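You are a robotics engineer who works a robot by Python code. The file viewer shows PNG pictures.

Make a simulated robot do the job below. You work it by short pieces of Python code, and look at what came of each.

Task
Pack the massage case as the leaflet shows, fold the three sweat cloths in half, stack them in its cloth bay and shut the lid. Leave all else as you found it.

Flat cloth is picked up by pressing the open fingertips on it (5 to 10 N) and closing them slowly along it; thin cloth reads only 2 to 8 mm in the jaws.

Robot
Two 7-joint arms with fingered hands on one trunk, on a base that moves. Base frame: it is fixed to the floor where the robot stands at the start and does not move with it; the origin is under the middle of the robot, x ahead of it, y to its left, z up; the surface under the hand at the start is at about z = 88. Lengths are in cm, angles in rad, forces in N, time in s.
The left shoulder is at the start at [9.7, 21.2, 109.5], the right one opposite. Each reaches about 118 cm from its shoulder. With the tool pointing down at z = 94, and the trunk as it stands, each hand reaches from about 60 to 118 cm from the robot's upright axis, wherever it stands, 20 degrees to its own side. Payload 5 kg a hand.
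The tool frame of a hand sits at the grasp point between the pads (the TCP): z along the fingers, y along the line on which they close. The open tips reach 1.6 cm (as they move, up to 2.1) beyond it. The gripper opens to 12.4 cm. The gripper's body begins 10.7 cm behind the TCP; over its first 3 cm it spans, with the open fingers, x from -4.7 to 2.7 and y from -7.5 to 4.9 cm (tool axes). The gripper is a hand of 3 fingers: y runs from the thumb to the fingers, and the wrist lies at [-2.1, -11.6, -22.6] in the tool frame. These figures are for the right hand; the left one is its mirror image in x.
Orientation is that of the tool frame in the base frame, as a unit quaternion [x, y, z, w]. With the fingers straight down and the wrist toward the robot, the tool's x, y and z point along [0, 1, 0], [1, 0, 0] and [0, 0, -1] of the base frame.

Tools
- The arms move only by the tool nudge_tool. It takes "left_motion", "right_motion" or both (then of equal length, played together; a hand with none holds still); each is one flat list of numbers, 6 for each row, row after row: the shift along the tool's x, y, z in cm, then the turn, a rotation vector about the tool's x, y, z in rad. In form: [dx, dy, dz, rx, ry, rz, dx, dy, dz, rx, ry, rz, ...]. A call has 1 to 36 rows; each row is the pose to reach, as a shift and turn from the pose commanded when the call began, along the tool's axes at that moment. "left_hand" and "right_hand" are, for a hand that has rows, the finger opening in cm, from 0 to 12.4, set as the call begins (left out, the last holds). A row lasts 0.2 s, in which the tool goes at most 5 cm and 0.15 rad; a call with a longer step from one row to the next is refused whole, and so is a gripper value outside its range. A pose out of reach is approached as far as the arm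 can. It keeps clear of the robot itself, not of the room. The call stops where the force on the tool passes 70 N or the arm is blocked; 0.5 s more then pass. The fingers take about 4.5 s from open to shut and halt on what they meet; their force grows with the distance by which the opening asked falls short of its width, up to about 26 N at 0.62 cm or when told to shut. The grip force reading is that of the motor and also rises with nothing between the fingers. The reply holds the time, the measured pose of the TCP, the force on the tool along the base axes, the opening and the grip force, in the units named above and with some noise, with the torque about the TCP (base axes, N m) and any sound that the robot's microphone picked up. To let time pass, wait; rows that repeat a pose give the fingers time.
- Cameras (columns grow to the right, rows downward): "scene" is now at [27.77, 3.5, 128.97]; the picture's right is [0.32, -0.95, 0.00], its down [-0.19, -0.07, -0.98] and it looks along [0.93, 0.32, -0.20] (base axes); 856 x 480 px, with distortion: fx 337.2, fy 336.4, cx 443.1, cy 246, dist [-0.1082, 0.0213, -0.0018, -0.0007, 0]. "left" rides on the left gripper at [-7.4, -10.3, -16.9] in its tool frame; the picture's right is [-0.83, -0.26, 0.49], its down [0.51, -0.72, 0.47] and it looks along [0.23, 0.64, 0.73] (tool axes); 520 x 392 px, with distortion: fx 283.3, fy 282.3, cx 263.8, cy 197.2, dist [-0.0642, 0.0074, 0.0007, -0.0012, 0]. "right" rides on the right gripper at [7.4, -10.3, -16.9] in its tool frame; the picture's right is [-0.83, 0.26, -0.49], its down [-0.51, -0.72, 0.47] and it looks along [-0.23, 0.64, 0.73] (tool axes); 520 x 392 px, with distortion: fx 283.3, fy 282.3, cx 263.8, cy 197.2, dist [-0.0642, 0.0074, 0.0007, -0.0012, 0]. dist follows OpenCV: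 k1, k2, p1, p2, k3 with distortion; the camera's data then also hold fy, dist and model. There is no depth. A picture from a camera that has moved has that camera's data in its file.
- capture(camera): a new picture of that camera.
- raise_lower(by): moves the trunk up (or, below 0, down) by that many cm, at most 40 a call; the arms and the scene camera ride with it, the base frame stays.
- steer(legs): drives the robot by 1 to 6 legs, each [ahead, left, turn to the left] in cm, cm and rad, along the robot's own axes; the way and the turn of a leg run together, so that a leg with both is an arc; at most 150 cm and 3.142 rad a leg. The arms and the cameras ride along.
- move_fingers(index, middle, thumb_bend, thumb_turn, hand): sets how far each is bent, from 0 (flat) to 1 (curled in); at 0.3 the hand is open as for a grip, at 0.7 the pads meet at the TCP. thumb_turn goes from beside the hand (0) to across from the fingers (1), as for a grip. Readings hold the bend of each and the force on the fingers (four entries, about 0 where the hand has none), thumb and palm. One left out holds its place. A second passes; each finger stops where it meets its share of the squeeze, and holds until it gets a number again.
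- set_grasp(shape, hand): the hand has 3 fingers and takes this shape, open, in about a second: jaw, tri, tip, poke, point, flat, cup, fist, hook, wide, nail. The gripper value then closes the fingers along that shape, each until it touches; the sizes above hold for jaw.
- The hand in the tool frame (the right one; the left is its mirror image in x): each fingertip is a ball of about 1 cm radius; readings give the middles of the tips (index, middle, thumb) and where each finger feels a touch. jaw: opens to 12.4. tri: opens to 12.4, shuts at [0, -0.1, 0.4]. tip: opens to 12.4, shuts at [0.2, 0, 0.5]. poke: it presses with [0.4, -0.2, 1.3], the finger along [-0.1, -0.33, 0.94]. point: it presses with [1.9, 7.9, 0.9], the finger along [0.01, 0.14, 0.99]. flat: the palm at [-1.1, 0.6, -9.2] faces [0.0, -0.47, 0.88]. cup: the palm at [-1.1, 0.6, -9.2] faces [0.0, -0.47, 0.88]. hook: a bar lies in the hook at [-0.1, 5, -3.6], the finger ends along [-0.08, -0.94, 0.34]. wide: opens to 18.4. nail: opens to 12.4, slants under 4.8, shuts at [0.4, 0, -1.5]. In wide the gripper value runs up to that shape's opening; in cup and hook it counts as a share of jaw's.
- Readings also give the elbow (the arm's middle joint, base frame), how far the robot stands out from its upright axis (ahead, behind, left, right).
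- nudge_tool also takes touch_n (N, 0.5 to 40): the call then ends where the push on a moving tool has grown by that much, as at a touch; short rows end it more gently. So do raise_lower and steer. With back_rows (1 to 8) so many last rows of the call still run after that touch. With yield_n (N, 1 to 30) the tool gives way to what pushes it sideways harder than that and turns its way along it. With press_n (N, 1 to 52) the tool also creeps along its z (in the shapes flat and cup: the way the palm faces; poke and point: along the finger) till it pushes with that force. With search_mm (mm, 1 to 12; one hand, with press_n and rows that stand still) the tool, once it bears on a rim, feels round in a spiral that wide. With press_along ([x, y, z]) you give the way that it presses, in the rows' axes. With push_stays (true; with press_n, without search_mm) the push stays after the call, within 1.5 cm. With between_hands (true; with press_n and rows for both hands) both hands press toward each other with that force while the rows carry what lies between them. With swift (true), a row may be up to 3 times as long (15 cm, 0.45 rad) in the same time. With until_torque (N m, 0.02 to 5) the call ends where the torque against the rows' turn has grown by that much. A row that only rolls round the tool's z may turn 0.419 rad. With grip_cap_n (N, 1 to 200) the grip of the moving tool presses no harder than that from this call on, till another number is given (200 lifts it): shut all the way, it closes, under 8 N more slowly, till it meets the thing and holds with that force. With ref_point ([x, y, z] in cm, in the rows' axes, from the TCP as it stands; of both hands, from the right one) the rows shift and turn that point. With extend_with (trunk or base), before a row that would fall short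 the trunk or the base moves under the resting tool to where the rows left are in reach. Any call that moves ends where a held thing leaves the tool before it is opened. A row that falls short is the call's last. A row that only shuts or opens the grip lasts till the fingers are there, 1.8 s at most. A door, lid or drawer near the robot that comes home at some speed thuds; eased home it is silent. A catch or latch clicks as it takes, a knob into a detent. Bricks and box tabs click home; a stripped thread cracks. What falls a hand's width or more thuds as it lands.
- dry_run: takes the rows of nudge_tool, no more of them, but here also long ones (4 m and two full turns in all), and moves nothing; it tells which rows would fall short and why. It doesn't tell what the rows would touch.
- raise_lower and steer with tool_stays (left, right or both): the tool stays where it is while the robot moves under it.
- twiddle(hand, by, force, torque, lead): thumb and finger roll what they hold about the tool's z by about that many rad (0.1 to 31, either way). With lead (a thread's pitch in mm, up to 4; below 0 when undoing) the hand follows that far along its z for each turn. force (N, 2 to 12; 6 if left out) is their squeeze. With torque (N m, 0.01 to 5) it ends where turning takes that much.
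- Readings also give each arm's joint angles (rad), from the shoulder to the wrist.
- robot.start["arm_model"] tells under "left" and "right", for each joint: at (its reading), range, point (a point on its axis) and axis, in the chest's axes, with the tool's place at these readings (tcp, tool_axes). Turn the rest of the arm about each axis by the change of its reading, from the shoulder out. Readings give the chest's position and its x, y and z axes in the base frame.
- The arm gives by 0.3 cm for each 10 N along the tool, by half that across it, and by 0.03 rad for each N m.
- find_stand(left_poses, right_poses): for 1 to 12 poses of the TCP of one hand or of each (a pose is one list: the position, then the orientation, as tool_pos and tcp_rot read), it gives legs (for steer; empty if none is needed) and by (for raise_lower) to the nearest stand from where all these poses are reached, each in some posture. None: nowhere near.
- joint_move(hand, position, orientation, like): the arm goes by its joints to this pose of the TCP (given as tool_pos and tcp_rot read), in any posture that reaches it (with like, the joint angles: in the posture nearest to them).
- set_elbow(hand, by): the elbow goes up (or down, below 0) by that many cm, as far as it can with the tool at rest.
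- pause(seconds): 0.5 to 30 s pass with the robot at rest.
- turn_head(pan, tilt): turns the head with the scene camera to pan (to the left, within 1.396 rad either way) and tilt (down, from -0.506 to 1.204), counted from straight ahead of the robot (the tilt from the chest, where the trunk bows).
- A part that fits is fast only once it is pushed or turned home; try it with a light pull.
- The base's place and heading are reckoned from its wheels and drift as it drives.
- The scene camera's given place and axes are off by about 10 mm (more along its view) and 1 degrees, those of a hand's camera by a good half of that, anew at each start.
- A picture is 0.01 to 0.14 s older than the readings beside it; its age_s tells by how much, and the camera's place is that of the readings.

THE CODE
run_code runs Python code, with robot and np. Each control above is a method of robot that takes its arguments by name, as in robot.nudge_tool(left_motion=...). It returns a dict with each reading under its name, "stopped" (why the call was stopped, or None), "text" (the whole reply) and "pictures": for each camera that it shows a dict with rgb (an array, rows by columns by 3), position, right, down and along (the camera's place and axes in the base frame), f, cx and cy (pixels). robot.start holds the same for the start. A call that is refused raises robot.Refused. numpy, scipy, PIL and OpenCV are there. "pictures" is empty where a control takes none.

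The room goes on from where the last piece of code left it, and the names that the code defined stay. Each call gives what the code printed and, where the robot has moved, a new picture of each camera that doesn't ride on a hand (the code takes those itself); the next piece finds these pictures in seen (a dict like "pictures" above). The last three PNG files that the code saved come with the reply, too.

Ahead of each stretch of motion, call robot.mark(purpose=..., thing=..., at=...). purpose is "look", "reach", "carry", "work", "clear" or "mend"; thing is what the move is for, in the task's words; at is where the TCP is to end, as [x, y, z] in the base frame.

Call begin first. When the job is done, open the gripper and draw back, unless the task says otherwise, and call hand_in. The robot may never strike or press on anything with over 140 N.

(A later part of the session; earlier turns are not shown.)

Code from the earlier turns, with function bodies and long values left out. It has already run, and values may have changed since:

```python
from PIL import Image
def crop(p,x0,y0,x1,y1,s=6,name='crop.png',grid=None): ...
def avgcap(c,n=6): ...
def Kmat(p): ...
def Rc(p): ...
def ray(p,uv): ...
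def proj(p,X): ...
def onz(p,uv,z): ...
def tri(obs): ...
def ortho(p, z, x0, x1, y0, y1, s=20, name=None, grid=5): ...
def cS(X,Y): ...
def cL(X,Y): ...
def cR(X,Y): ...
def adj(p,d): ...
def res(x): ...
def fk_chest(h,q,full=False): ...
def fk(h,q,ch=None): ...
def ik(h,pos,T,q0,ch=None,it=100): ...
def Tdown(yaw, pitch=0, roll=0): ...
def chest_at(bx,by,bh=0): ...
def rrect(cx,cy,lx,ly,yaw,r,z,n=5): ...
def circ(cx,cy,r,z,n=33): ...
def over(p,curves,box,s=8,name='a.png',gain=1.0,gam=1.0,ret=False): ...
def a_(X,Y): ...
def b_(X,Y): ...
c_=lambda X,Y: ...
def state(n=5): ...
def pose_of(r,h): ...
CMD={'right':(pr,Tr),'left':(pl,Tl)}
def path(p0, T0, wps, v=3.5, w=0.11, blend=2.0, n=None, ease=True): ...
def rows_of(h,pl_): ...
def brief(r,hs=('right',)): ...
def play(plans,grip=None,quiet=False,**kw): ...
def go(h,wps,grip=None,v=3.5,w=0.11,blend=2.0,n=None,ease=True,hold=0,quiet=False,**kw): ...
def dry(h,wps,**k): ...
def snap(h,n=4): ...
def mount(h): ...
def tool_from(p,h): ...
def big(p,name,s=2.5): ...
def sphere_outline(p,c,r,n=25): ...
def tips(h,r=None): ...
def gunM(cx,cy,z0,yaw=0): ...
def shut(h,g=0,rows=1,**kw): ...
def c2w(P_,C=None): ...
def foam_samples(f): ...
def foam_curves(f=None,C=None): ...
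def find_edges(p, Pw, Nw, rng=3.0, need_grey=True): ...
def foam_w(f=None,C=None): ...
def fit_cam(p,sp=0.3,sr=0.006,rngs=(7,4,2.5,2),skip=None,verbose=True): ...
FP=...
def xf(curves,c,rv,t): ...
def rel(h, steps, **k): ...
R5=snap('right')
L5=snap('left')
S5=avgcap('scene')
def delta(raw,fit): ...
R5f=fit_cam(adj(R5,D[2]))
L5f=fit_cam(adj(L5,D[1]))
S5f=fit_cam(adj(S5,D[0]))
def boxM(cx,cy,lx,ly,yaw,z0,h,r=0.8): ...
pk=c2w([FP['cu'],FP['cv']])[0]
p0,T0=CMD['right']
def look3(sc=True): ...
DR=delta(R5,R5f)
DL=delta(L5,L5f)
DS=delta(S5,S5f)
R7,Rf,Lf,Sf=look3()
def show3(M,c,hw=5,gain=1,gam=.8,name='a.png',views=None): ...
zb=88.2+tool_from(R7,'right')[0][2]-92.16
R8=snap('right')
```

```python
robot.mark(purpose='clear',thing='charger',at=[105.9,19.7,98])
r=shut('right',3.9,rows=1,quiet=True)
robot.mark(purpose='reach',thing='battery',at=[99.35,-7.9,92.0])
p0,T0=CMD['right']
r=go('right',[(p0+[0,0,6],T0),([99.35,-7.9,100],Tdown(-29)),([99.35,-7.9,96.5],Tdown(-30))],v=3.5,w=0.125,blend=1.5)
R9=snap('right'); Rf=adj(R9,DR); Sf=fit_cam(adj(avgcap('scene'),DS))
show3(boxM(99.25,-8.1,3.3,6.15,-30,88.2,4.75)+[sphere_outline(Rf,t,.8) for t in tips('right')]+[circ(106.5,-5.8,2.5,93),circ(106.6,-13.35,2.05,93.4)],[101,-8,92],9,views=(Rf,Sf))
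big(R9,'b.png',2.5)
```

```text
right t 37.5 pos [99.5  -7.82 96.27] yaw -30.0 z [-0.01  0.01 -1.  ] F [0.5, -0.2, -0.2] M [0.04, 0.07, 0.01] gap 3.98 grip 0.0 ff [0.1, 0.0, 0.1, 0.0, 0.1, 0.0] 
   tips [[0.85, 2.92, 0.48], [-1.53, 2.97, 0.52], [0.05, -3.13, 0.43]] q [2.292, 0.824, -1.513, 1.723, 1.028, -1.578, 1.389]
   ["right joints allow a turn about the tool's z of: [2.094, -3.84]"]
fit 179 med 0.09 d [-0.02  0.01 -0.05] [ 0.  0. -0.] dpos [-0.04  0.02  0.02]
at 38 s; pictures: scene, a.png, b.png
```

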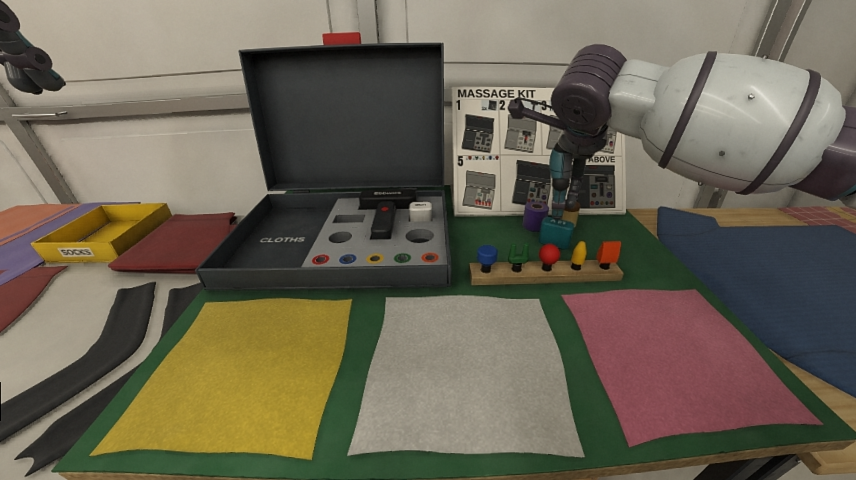

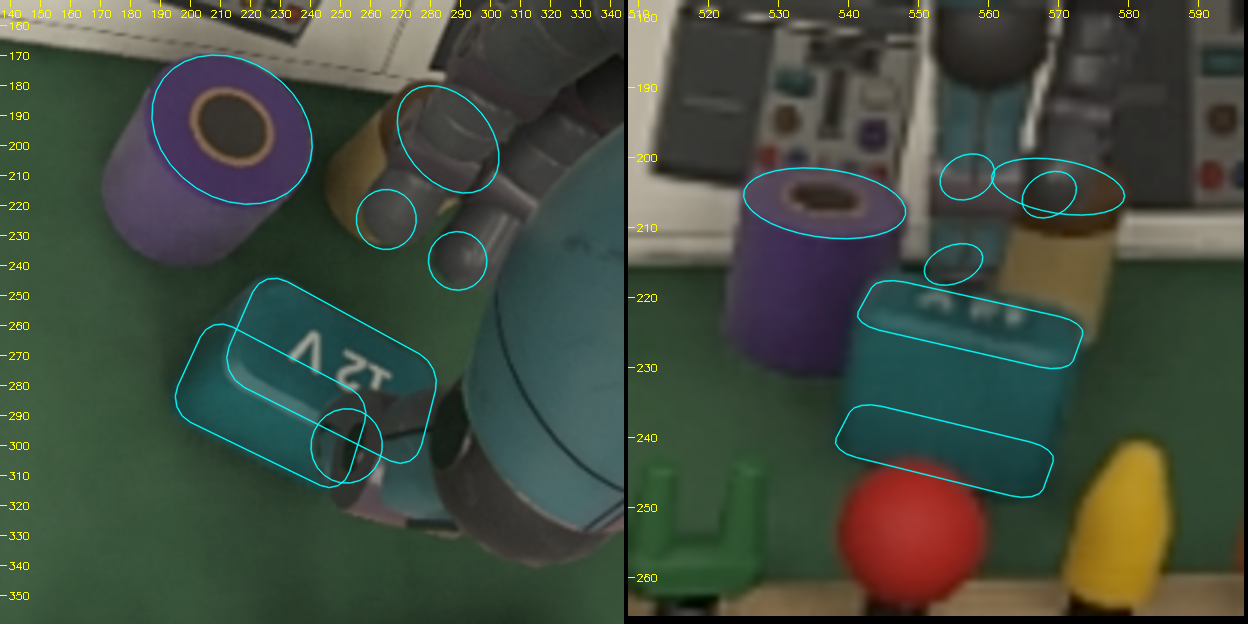

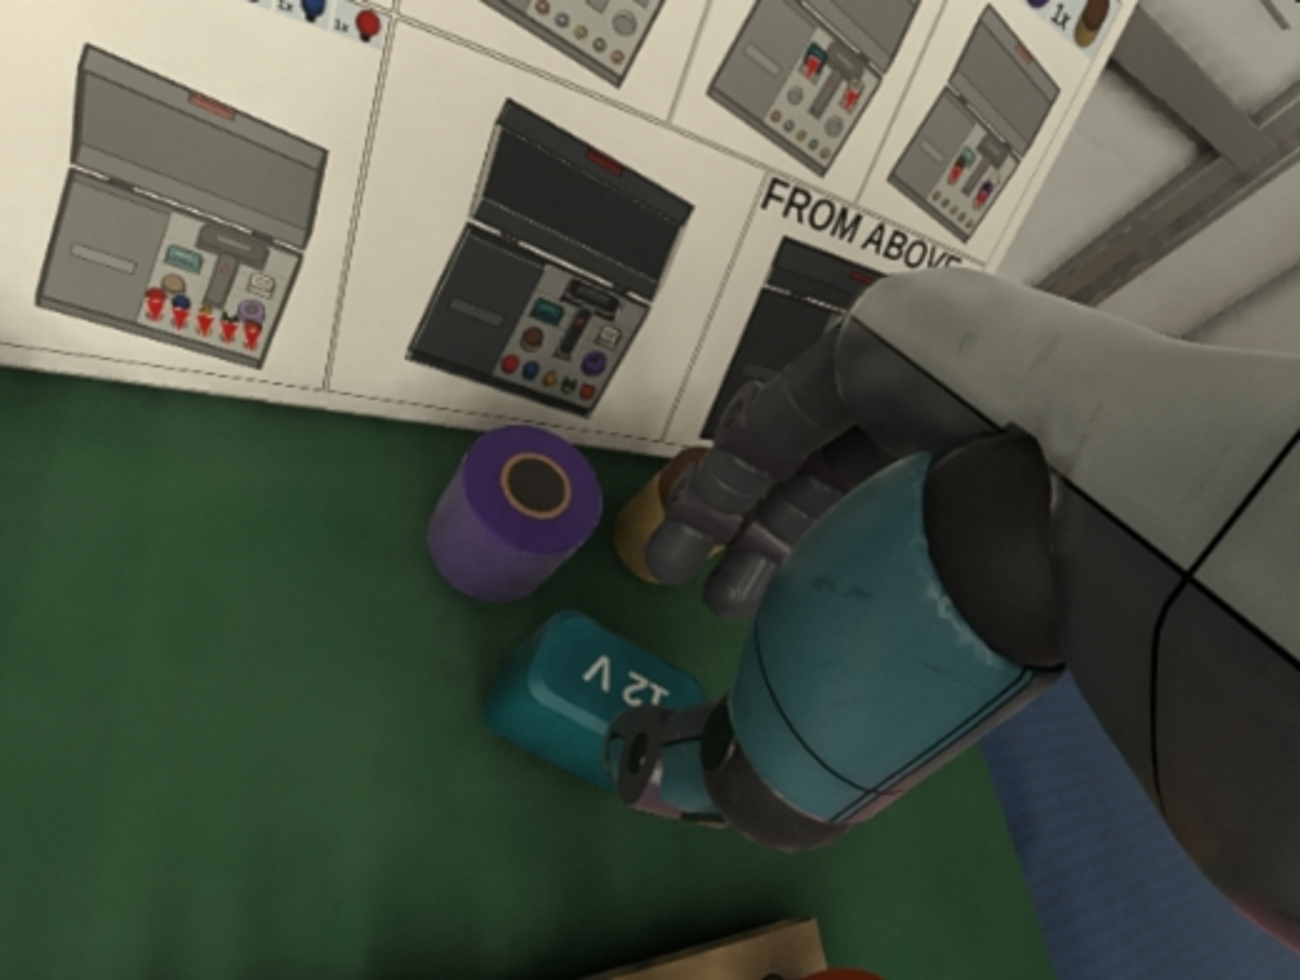

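```python
r=go('right',[([99.35,-7.85,92.0],Tdown(-30))],v=1.6,grip=4.5)
r=shut('right',0,rows=1,grip_cap_n=18)
assert 2.4<r['right_finger_gap']<3.6 and r['right_grasp_force']>10
zg=r['right_tool_pos'][2]
pk=c2w([FP['bu'],FP['bv']])[0]; print(pk)
robot.mark(purpose='carry',thing='battery',at=[106.1,35.1,92.8])
p0,T0=CMD['right']
r=go('right',[(p0+[0,0,9],T0),([pk[0],pk[1]+0.15,101],Tdown(-0.6)),([pk[0],pk[1]+0.15,95.95],None)],v=3.8,blend=1.5)
R10,Rf,Lf,Sf=look3()
zb=88.2+tool_from(R10,'right')[0][2]-zg
show3(boxM(pk[0],pk[1],3.3,6.15,-0.6,zb,4.75)+foam_curves(),[pk[0],pk[1],94])
```

```text
right t 38.8 pos [99.4  -7.85 92.  ] yaw -30.0 z [ 0. -0. -1.] F [-0.1, 0.0, -0.1] M [0.01, -0.01, 0.0] gap 4.44 grip 0.2 ff [0.0, 0.0, 0.1, 0.0, 0.1, 0.0] 
   tips [[0.78, 3.17, 0.47], [-1.51, 3.16, 0.51], [-0.03, -3.38, 0.34]] q [2.232, 0.831, -1.525, 1.745, 0.967, -1.548, 1.424]
   ["right joints allow a turn about the tool's z of: [2.094, -3.84]"]
right t 40.5 pos [99.4  -7.84 92.  ] yaw -30.0 z [ 0. -0. -1.] F [0.5, 0.0, 0.4] M [0.01, 0.03, 0.02] gap 2.74 grip 17.8 ff [10.6, 6.6, 0.1, 0.0, 16.8, 0.0] 
   tips [[0.81, 2.14, 0.49], [-1.62, 2.15, 0.5], [-0.06, -2.74, 0.2]] q [2.232, 0.833, -1.525, 1.745, 0.969, -1.546, 1.422]
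   ["right joints allow a turn about the tool's z of: [2.094, -3.84]", 'right_touch: [[0.74, 1.51, 0.5], [-1.57, 1.39, 0.56], [-0.04, -1.83, 0.3]]']
[106.13  34.92  91.33]
right t 45.3 pos [106.06  35.    95.95] yaw -0.6 z [ 0. -0. -1.] F [0.1, -0.1, -2.1] M [0.02, -0.05, 0.0] gap 2.69 grip 17.9 ff [10.2, 7.2, 0.0, 0.0, 17.3, 0.1] 
   tips [[0.81, 2.14, 0.49], [-1.58, 2.01, 0.55], [-0.11, -2.7, 0.24]] q [2.285, 0.094, -1.515, 1.196, 1.045, -1.384, 1.145]
   ["right joints allow a turn about the tool's z of: [1.222, -1.745]", 'right_touch: [[0.84, 1.44, 0.49], [-1.58, 1.4, 0.51], [-0.12, -2.04, 0.27]]']
fit 45 med 0.1 d [-0.02 -0.19 -0.36] [ 0. -0.  0.] dpos [-0.1   0.2   0.34]
fit 153 med 0.09 d [0.05 0.17 0.1 ] [ 0.  0. -0.] dpos [-0.07  0.07 -0.18]
fit 144 med 0.08 d [ 0.04  0.02 -0.  ] [ 0. -0. -0.] dpos [-0.01 -0.04 -0.02]
at 45 s; pictures: scene, a.png
```

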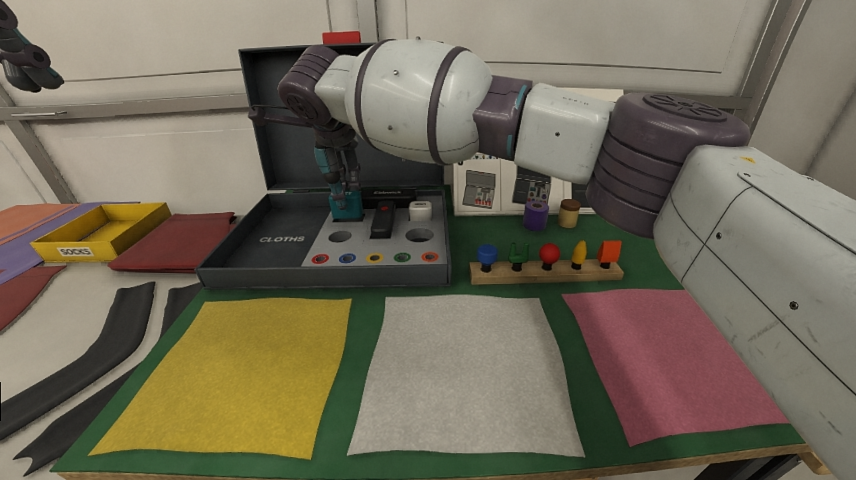

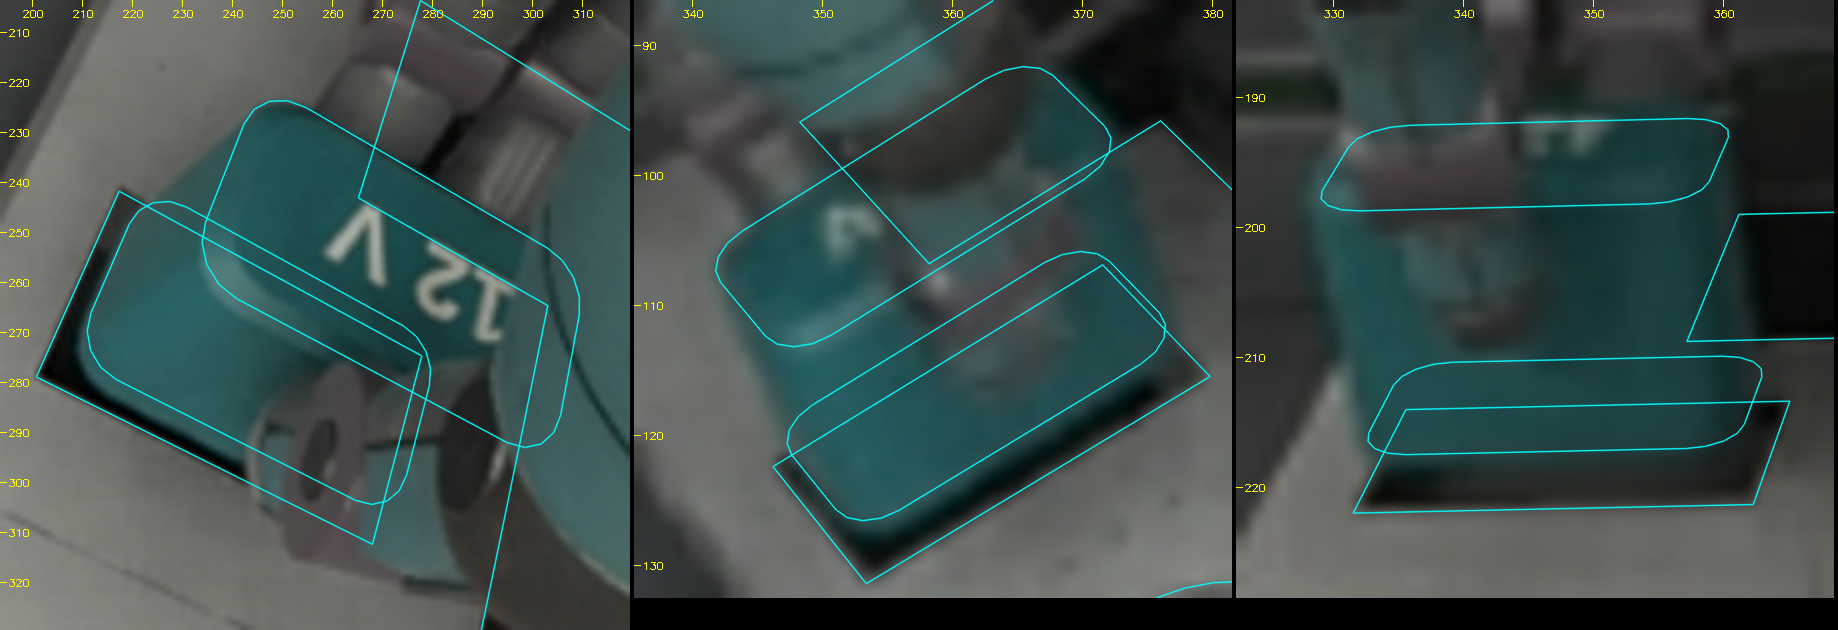

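```python
rv=[0,-2.0,0]
r=rel('right',[([0.12,-0.07,-0.4],rv),([0.12,-0.07,-3.6],rv)],v=0.5,w=0.04,blend=0,ease=False,touch_n=4)
R8=snap('right'); crop(R8,150,150,350,350,5,'a.png')
```

```text
right t 47.2 pos [106.16  34.99  93.62] yaw -0.6 z [ 0.04  0.   -1.  ] F [0.4, 0.3, -1.4] M [-0.02, 0.02, 0.0] gap 2.69 grip 17.6 ff [10.2, 7.5, 0.0, 0.1, 17.3, 0.0] 
   tips [[0.81, 2.14, 0.49], [-1.58, 2.01, 0.55], [-0.18, -2.79, 0.34]] q [2.253, 0.108, -1.525, 1.234, 0.984, -1.358, 1.189]
  STOPPED: stopped in row 7 (right hand): the force on the tool changed by as much as was asked; the commanded pose now lies on the row's line, as far along as the tool got
   ["right joints allow a turn about the tool's z of: [1.222, -1.92]", "stopped in row 7 (right hand): the force on the tool changed by as much as was asked; the commanded pose now lies on the row's line, as far along as the tool got", 'right_touch: [[0.76, 1.38, 0.49], [-1.57, 1.45, 0.46], [-0.11, -1.99, 0.32]]']
at 47 s; pictures: scene, a.png
```

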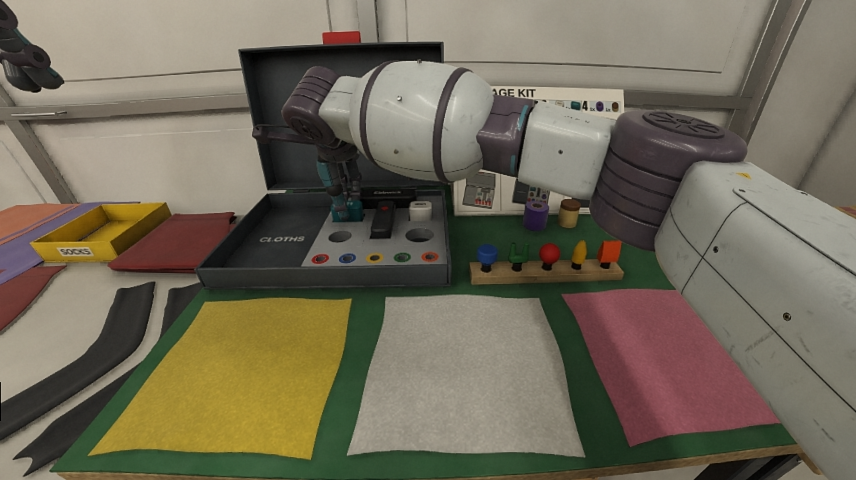

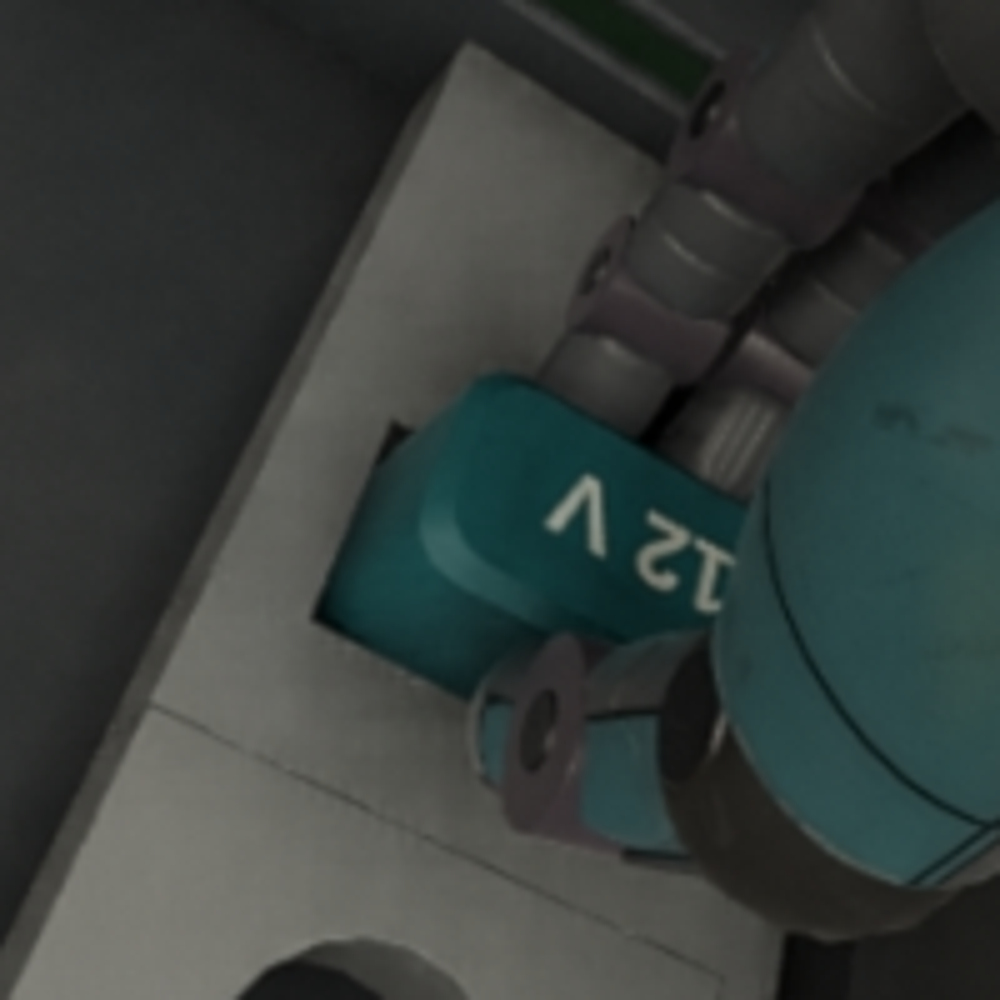

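```python
r=rel('right',[([0,0,-1.1],[0,0,0])],v=0.25,blend=0,ease=False,touch_n=8)
R8=snap('right'); crop(R8,150,150,350,350,4,'a.png')
Lf=fit_cam(adj(snap('left'),DL)); Sf=fit_cam(adj(avgcap('scene'),DS)); Rf=fit_cam(adj(R8,DR))
show3(boxM(pk[0],pk[1],3.3,6.15,-0.6,88.9,4.75),[pk[0],pk[1],93],7,name='b.png',gam=.6)
```

```text
right t 48.6 pos [106.16  35.03  93.52] yaw -0.8 z [ 0.04 -0.   -1.  ] F [-0.8, 0.2, 0.4] M [0.01, -0.13, 0.03] gap 2.6 grip 18.0 ff [10.1, 10.1, 0.0, 0.0, 17.8, 0.0] 
   tips [[0.81, 2.14, 0.49], [-1.58, 2.01, 0.55], [-0.15, -2.8, 0.39]] q [2.25, 0.108, -1.525, 1.236, 0.976, -1.36, 1.19]
  STOPPED: stopped in row 4 (right hand): the force on the tool changed by as much as was asked; the commanded pose now lies on the row's line, as far along as the tool got
   ["right joints allow a turn about the tool's z of: [1.222, -1.92]", "stopped in row 4 (right hand): the force on the tool changed by as much as was asked; the commanded pose now lies on the row's line, as far along as the tool got", 'right_touch: [[0.76, 1.28, 0.47], [-1.61, 1.41, 0.51], [-0.12, -1.99, 0.36]]']
fit 151 med 0.08 d [0.05 0.14 0.06] [ 0. -0. -0.] dpos [-0.08  0.04 -0.14]
fit 137 med 0.08 d [0.04 0.03 0.02] [ 0. -0. -0.] dpos [-0.   -0.04 -0.03]
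fit 36 med 0.15 d [-0.09 -0.22 -0.32] [ 0. -0.  0.] dpos [-0.08  0.26  0.29]
at 49 s; pictures: scene, a.png, b.png
```

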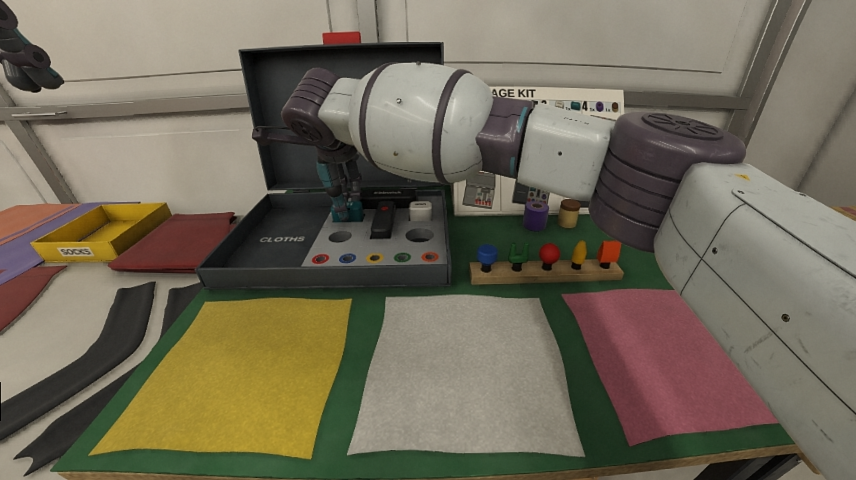

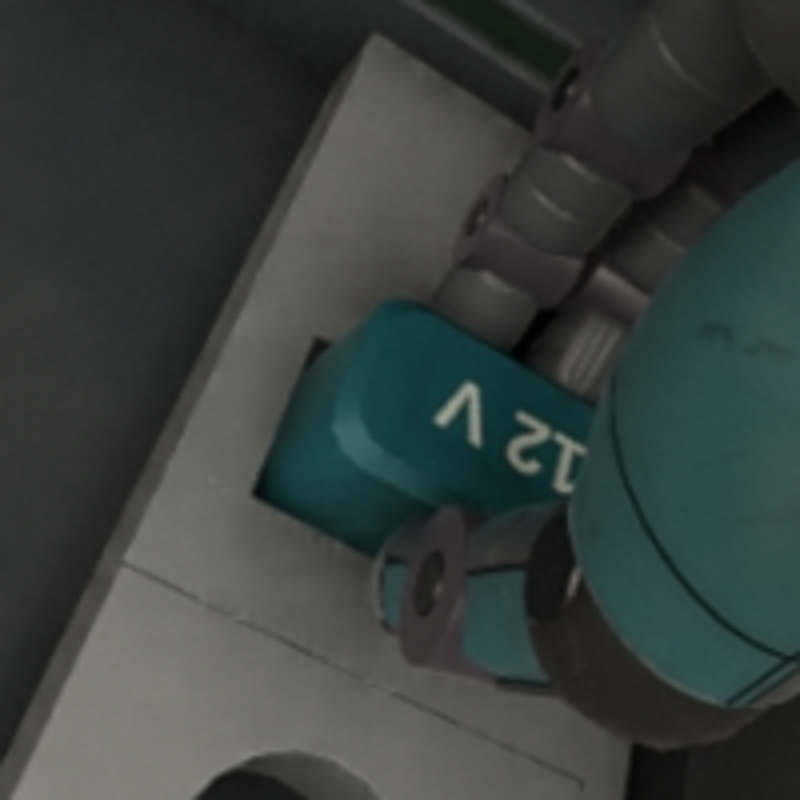

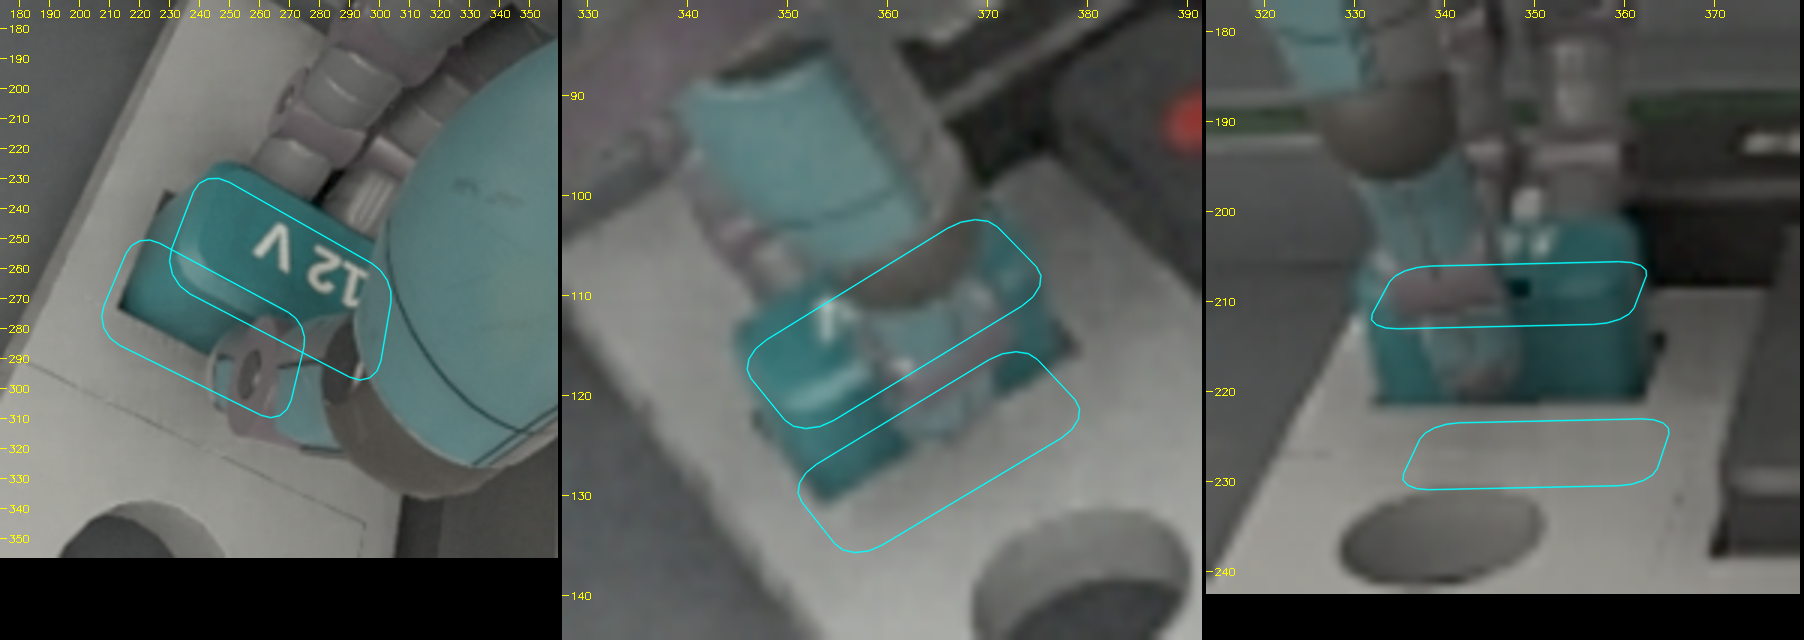

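```python
robot.mark(purpose='clear',thing='battery',at=[106.1,35,99])
p0,T0=CMD['right']
r=play({'right':[(p0+[-0.1,0,0.1],T0),(p0+[-0.15,0,0.2],T0),(p0+[-0.15,0,0.25],T0),(p0+[-0.15,0,0.3],T0)]},grip=3.7)
R8=snap('right'); Rf=fit_cam(adj(R8,DR)); Lf=fit_cam(adj(snap('left'),DL)); Sf=fit_cam(adj(avgcap('scene'),DS))
show3(boxM(pk[0],pk[1],3.3,6.15,-0.6,88.9,4.75),[pk[0],pk[1],93],7,name='b.png',gam=.6)
```

```text
right t 49.8 pos [106.05  34.93  93.71] yaw -0.8 z [ 0.04  0.   -1.  ] F [0.6, -0.1, -0.4] M [0.04, 0.05, 0.03] gap 3.7 grip 0.0 ff [0.0, 0.0, 0.0, 0.1, 0.0, 0.0] 
   tips [[0.75, 2.58, 0.56], [-1.63, 2.73, 0.55], [-0.02, -3.29, 0.41]] q [2.251, 0.11, -1.522, 1.239, 0.979, -1.363, 1.189]
   ["right joints allow a turn about the tool's z of: [1.222, -1.92]"]
fit 38 med 0.13 d [-0.07 -0.22 -0.33] [ 0. -0.  0.] dpos [-0.08  0.25  0.31]
fit 151 med 0.09 d [0.03 0.18 0.09] [ 0.  0. -0.] dpos [-0.08  0.09 -0.17]
fit 134 med 0.09 d [ 0.04  0.03 -0.01] [ 0. -0. -0.] dpos [-0.03 -0.04 -0.02]
at 50 s; pictures: scene, b.png
```

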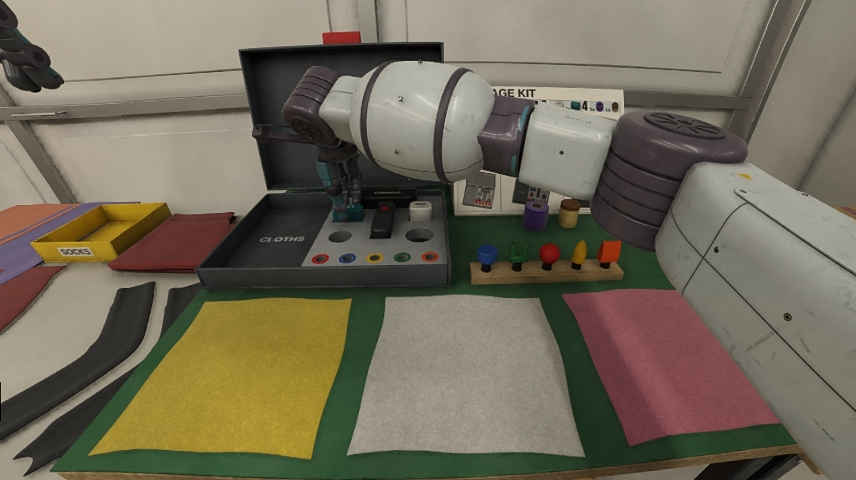

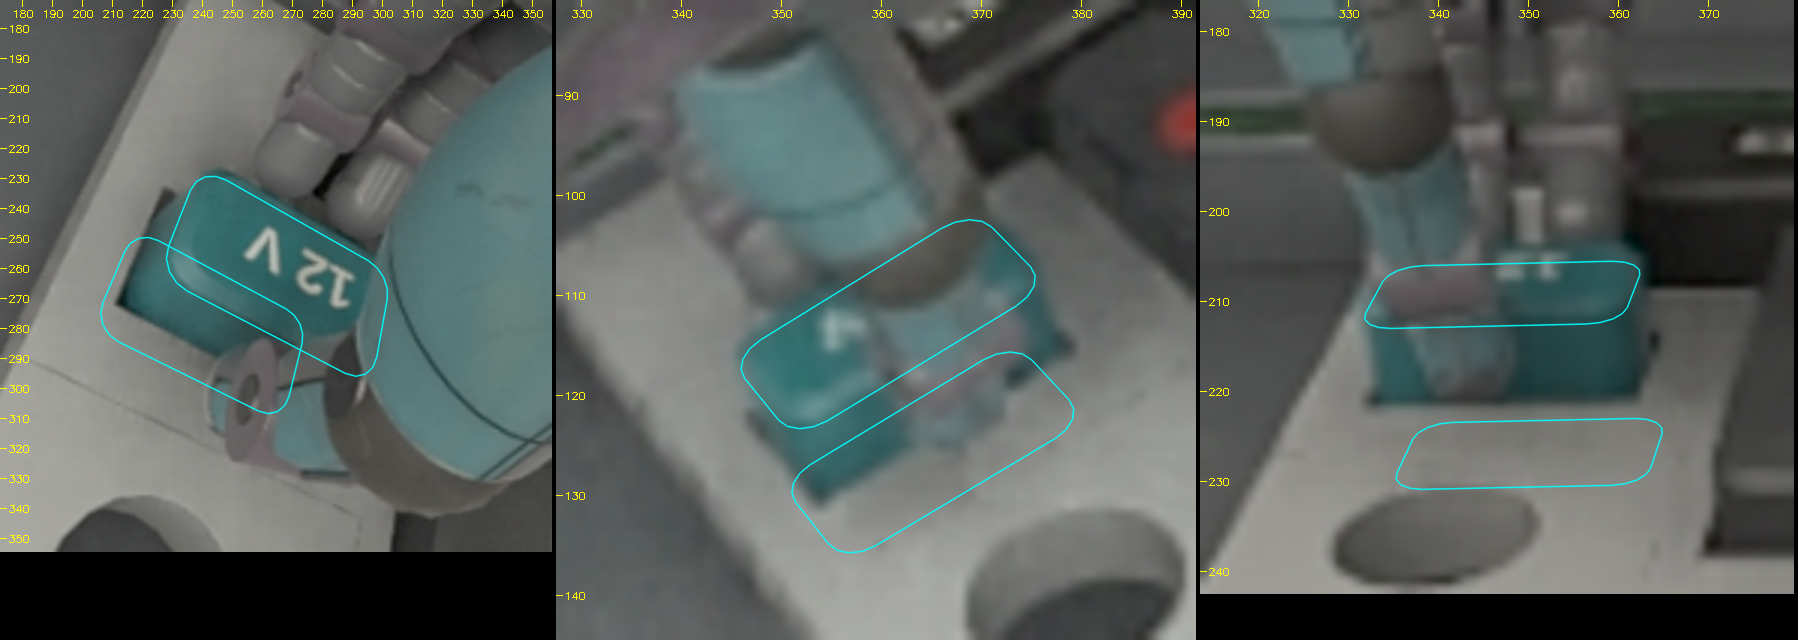

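```python
robot.mark(purpose='reach',thing='tape roll',at=[106.45,-5.45,92.0])
p0,T0=CMD['right']
r=go('right',[(p0+[-0.2,0,6],T0),([106.3,-5.45,100],Tdown(0)),([106.45,-5.45,96.3],Tdown(0))],v=4,w=0.125,blend=1.5,grip=None)
R11=snap('right'); Rf=adj(R11,DR); Sf=fit_cam(adj(avgcap('scene'),DS)); Lf=fit_cam(adj(snap('left'),DL))
def cylM(x,y,r,z0,h): return [circ(x,y,r,z0),circ(x,y,r,z0+h)]
show3(cylM(106.5,-5.8,2.53,88.2,4.8)+cylM(106.6,-13.35,2.05,88.2,5.2)+[sphere_outline(Rf,t,.8) for t in tips('right')],[106,-8,92],9,views=(Rf,Sf))
show3(boxM(pk[0],pk[1],3.3,6.15,-0.6,88.9,4.75+.3)+boxM(105.95,19.59,3.55,4.55,-0.6,88.9,5+.3),[106,27,93],13,views=(Lf,Sf),name='b.png')
```

```text
right t 53.2 pos [106.58  -5.43  96.32] yaw -0.1 z [-0. -0. -1.] F [0.1, -0.2, -0.3] M [0.04, 0.01, 0.02] gap 3.7 grip 0.1 ff [0.0, 0.1, 0.1, 0.0, 0.0, 0.1] 
   tips [[0.77, 2.68, 0.55], [-1.57, 2.93, 0.6], [0.03, -2.97, 0.45]] q [2.217, 0.768, -1.419, 1.51, 1.134, -1.267, 0.775]
   ["right joints allow a turn about the tool's z of: [2.269, -2.094]"]
fit 152 med 0.09 d [-0.04 -0.02 -0.02] [-0.  0. -0.] dpos [-0.01  0.04  0.02]
fit 174 med 0.08 d [0.04 0.13 0.07] [ 0. -0. -0.] dpos [-0.06  0.05 -0.14]
at 53 s; pictures: scene, a.png, b.png
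```

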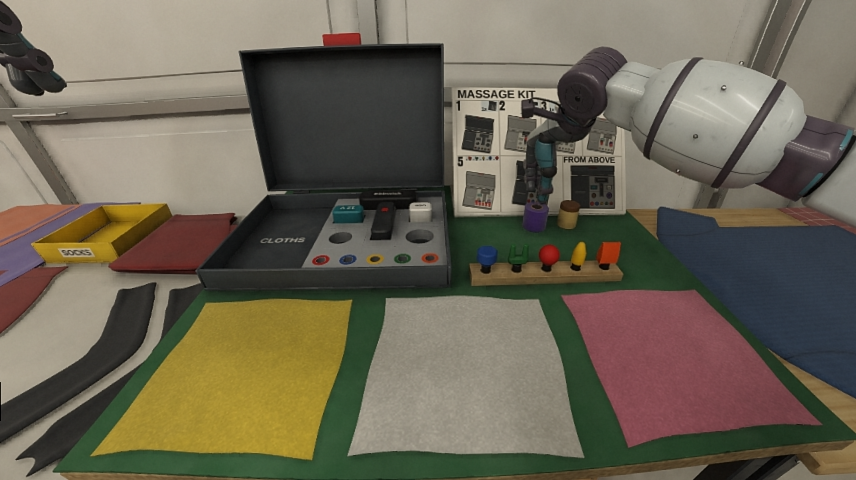

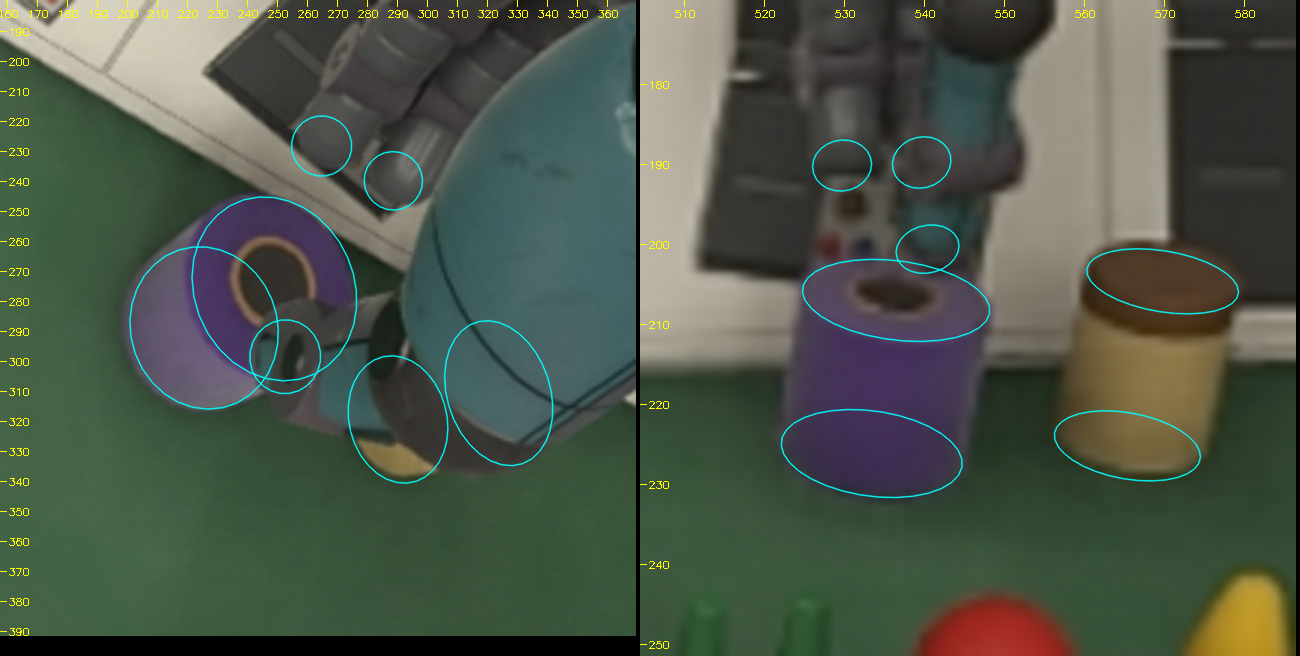

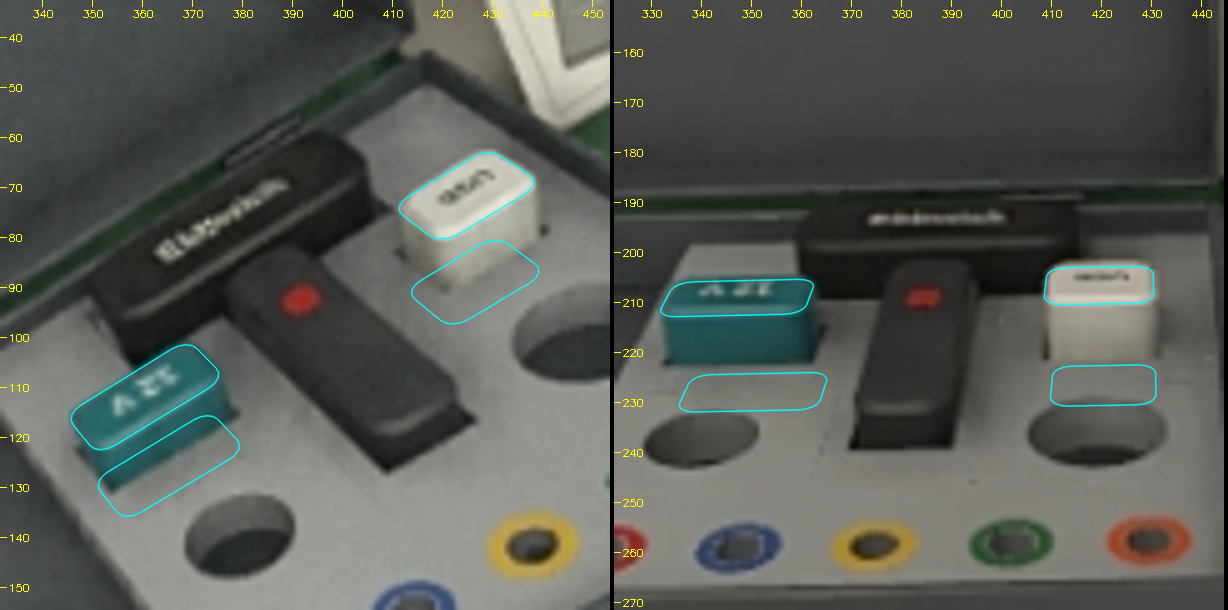

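```python
T=Tdown(0); tp=np.array([106.5,-5.42,0])
r=play({'right':[(tp+[0,0,z],T) for z in (96.1,95.8,95.4,95.0,94.4,93.5,92.6,92.1,92.0)]},grip=6.2)
r=shut('right',0,rows=1,grip_cap_n=14)
assert 3.9<r['right_finger_gap']<5.4 and r['right_grasp_force']>10
zg=r['right_tool_pos'][2]
pk=c2w([FP['tu'],FP['tv']])[0]; print(pk)
robot.mark(purpose='carry',thing='tape roll',at=[98.3,20,92.8])
p0,T0=CMD['right']
r=go('right',[(p0+[0,0,8],T0),([pk[0]-.05,pk[1]+0.28,100],Tdown(0)),([pk[0]-.05,pk[1]+0.28,95.95],None)],v=3.8,blend=1.5)
R12,Rf,Lf,Sf=look3()
zb=88.2+tool_from(R12,'right')[0][2]-zg
show3(cylM(pk[0],pk[1],2.55,zb,4.8)+foam_curves(),[pk[0],pk[1],94])
```

```text
right t 55.2 pos [106.49  -5.37  92.04] yaw 0.4 z [ 0. -0. -1.] F [0.2, 0.0, -0.1] M [0.0, 0.02, 0.0] gap 5.96 grip 0.1 ff [0.0, 0.1, 0.0, 0.1, 0.0, 0.0] 
   tips [[0.87, 3.99, 0.52], [-1.51, 4.04, 0.5], [0.0, -4.14, 0.35]] q [2.182, 0.778, -1.449, 1.527, 1.107, -1.215, 0.796]
   ["right joints allow a turn about the tool's z of: [2.443, -2.094]"]
right t 56.7 pos [106.49  -5.37  92.04] yaw 0.4 z [ 0. -0. -1.] F [0.0, -0.1, 0.2] M [0.02, 0.07, 0.02] gap 4.26 grip 13.7 ff [9.2, 4.0, 0.0, 0.0, 13.7, 0.1] 
   tips [[0.83, 2.9, 0.51], [-1.62, 2.92, 0.4], [-0.09, -3.59, 0.36]] q [2.182, 0.778, -1.449, 1.527, 1.108, -1.215, 0.796]
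   ["right joints allow a turn about the tool's z of: [2.443, -2.094]", 'right_touch: [[0.67, 2.17, 0.46], [-1.39, 2.22, 0.4], [-0.02, -2.81, 0.42]]']
[98.29 19.68 91.33]
right t 59.8 pos [98.32 19.92 96.11] yaw -0.2 z [-0.    0.01 -1.  ] F [0.4, -0.3, -0.7] M [0.06, 0.07, 0.05] gap 4.09 grip 14.1 ff [9.5, 5.5, 0.0, 0.1, 14.2, 0.1] 
   tips [[0.83, 2.83, 0.49], [-1.51, 2.92, 0.51], [-0.12, -3.63, 0.4]] q [2.257, 0.468, -1.468, 1.667, 1.044, -1.456, 1.208]
   ["right joints allow a turn about the tool's z of: [2.443, -2.967]", 'right_touch: [[0.63, 2.27, 0.58], [-1.34, 2.27, 0.44], [-0.14, -2.8, 0.35]]']
fit 123 med 0.2 d [-0.14 -0.02 -0.08] [ 0.  0. -0.] dpos [-0.07  0.14 -0.  ]
fit 151 med 0.09 d [0.06 0.09 0.06] [ 0. -0. -0.] dpos [-0.04  0.01 -0.12]
fit 138 med 0.08 d [ 0.01 -0.05 -0.03] [-0. -0. -0.] dpos [ 0.   -0.01  0.06]
at 60 s; pictures: scene, a.png
```

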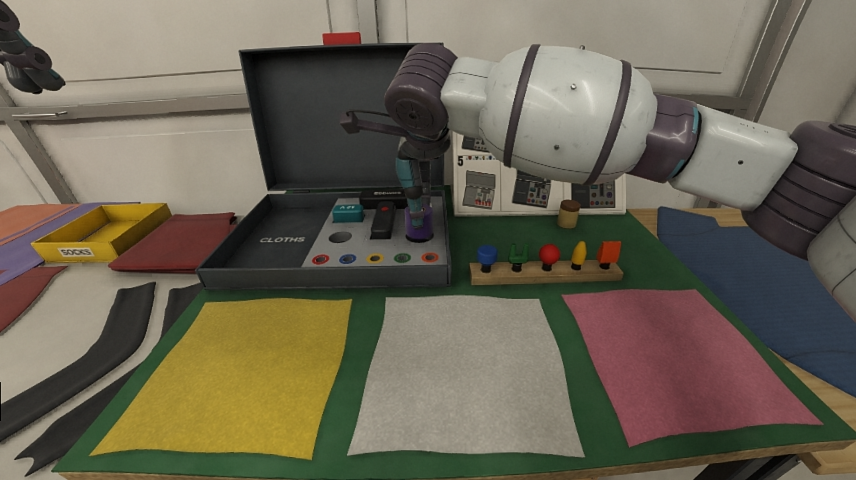

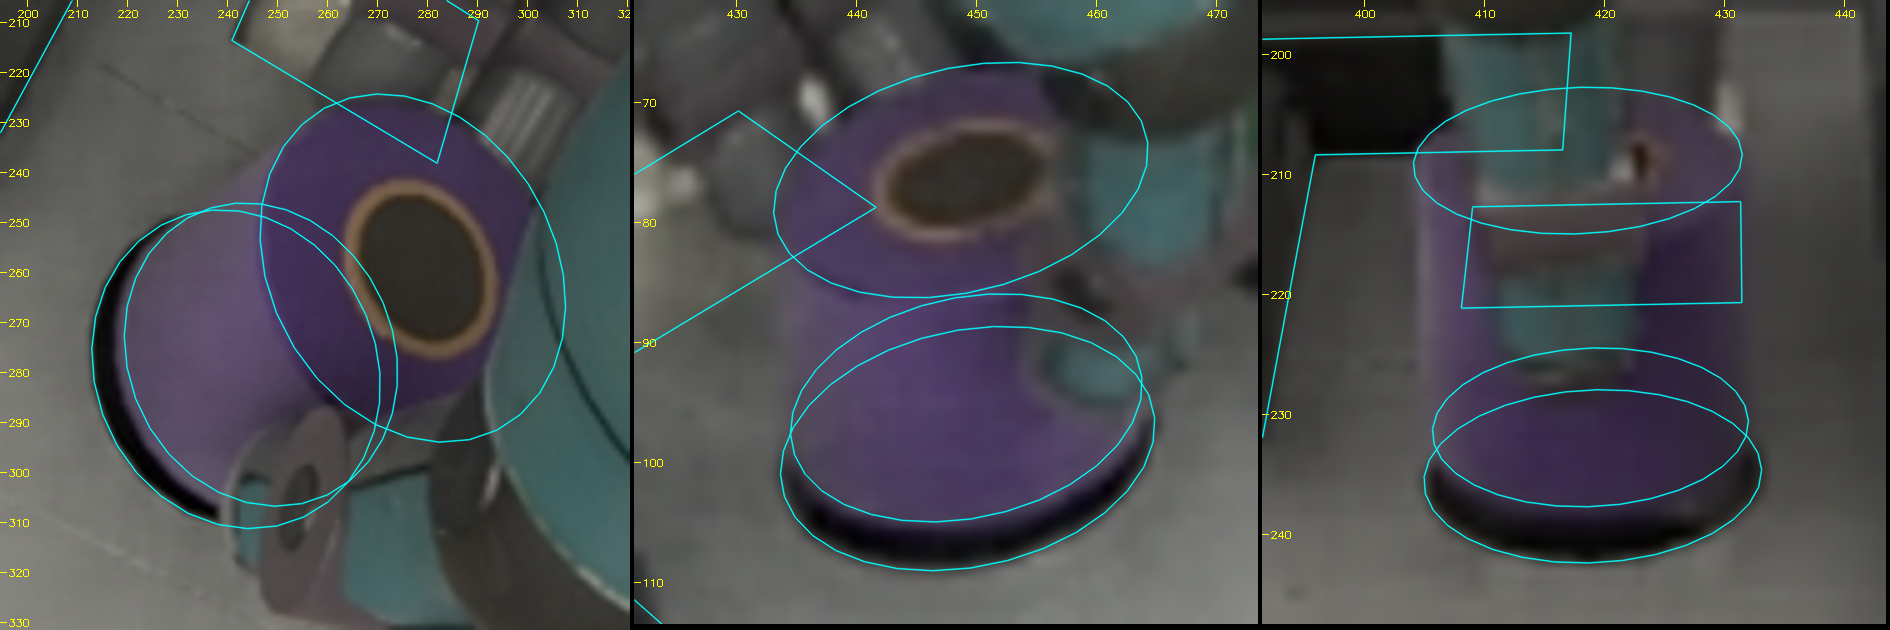

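```python
r=rel('right',[([0.07,-0.05,-0.5],[0,0,0]),([0.07,-0.05,-3.7],[0,0,0])],v=0.5,blend=0,ease=False,touch_n=5)
assert r['right_tool_pos'][2]<93.3
robot.mark(purpose='clear',thing='tape roll',at=[98.3,20,98])
r=shut('right',5.2,rows=1,quiet=True)
robot.mark(purpose='reach',thing='jar',at=[106.6,-13.0,92.0])
p0,T0=CMD['right']
r=go('right',[(p0+[0,0,6],T0),([106.5,-13.0,100],Tdown(0)),([106.6,-13.0,96.3],Tdown(0))],v=4,w=0.125,blend=1.5)
R13=snap('right'); Rf=adj(R13,DR); Sf=fit_cam(adj(avgcap('scene'),DS))
show3(cylM(106.6,-13.35,2.05,88.2,5.2)+[sphere_outline(Rf,t,.8) for t in tips('right')],[106,-13,92],7,views=(Rf,Sf))
```

```text
right t 62.0 pos [98.31 19.94 93.05] yaw -0.2 z [-0.    0.01 -1.  ] F [0.4, 0.2, 0.5] M [0.06, -0.01, 0.05] gap 4.07 grip 13.7 ff [9.7, 5.9, 0.1, 0.0, 14.6, 0.1] 
   tips [[0.83, 2.83, 0.49], [-1.51, 2.92, 0.51], [-0.12, -3.63, 0.4]] q [2.229, 0.471, -1.492, 1.677, 1.012, -1.428, 1.23]
  STOPPED: stopped in row 8 (right hand): the force on the tool changed by as much as was asked; the commanded pose now lies on the row's line, as far along as the tool got
   ["right joints allow a turn about the tool's z of: [2.443, -3.491]", "stopped in row 8 (right hand): the force on the tool changed by as much as was asked; the commanded pose now lies on the row's line, as far along as the tool got", 'right_touch: [[0.64, 2.19, 0.4], [-1.27, 2.19, 0.48], [-0.12, -2.84, 0.37]]']
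right t 66.5 pos [106.62 -13.03  96.28] yaw -0.0 z [-0.01 -0.   -1.  ] F [0.7, -0.5, -0.5] M [0.1, 0.08, 0.07] gap 5.11 grip 0.0 ff [0.0, 0.0, 0.1, 0.1, 0.1, 0.0] 
   tips [[0.95, 3.48, 0.48], [-1.46, 3.63, 0.5], [0.0, -3.78, 0.41]] q [2.213, 0.855, -1.403, 1.475, 1.189, -1.23, 0.649]
   ["right joints allow a turn about the tool's z of: [2.443, -1.92]"]
fit 148 med 0.11 d [-0.01 -0.08 -0.06] [-0.  0. -0.] dpos [-0.01  0.01  0.1 ]
at 66 s; pictures: scene, a.png
```

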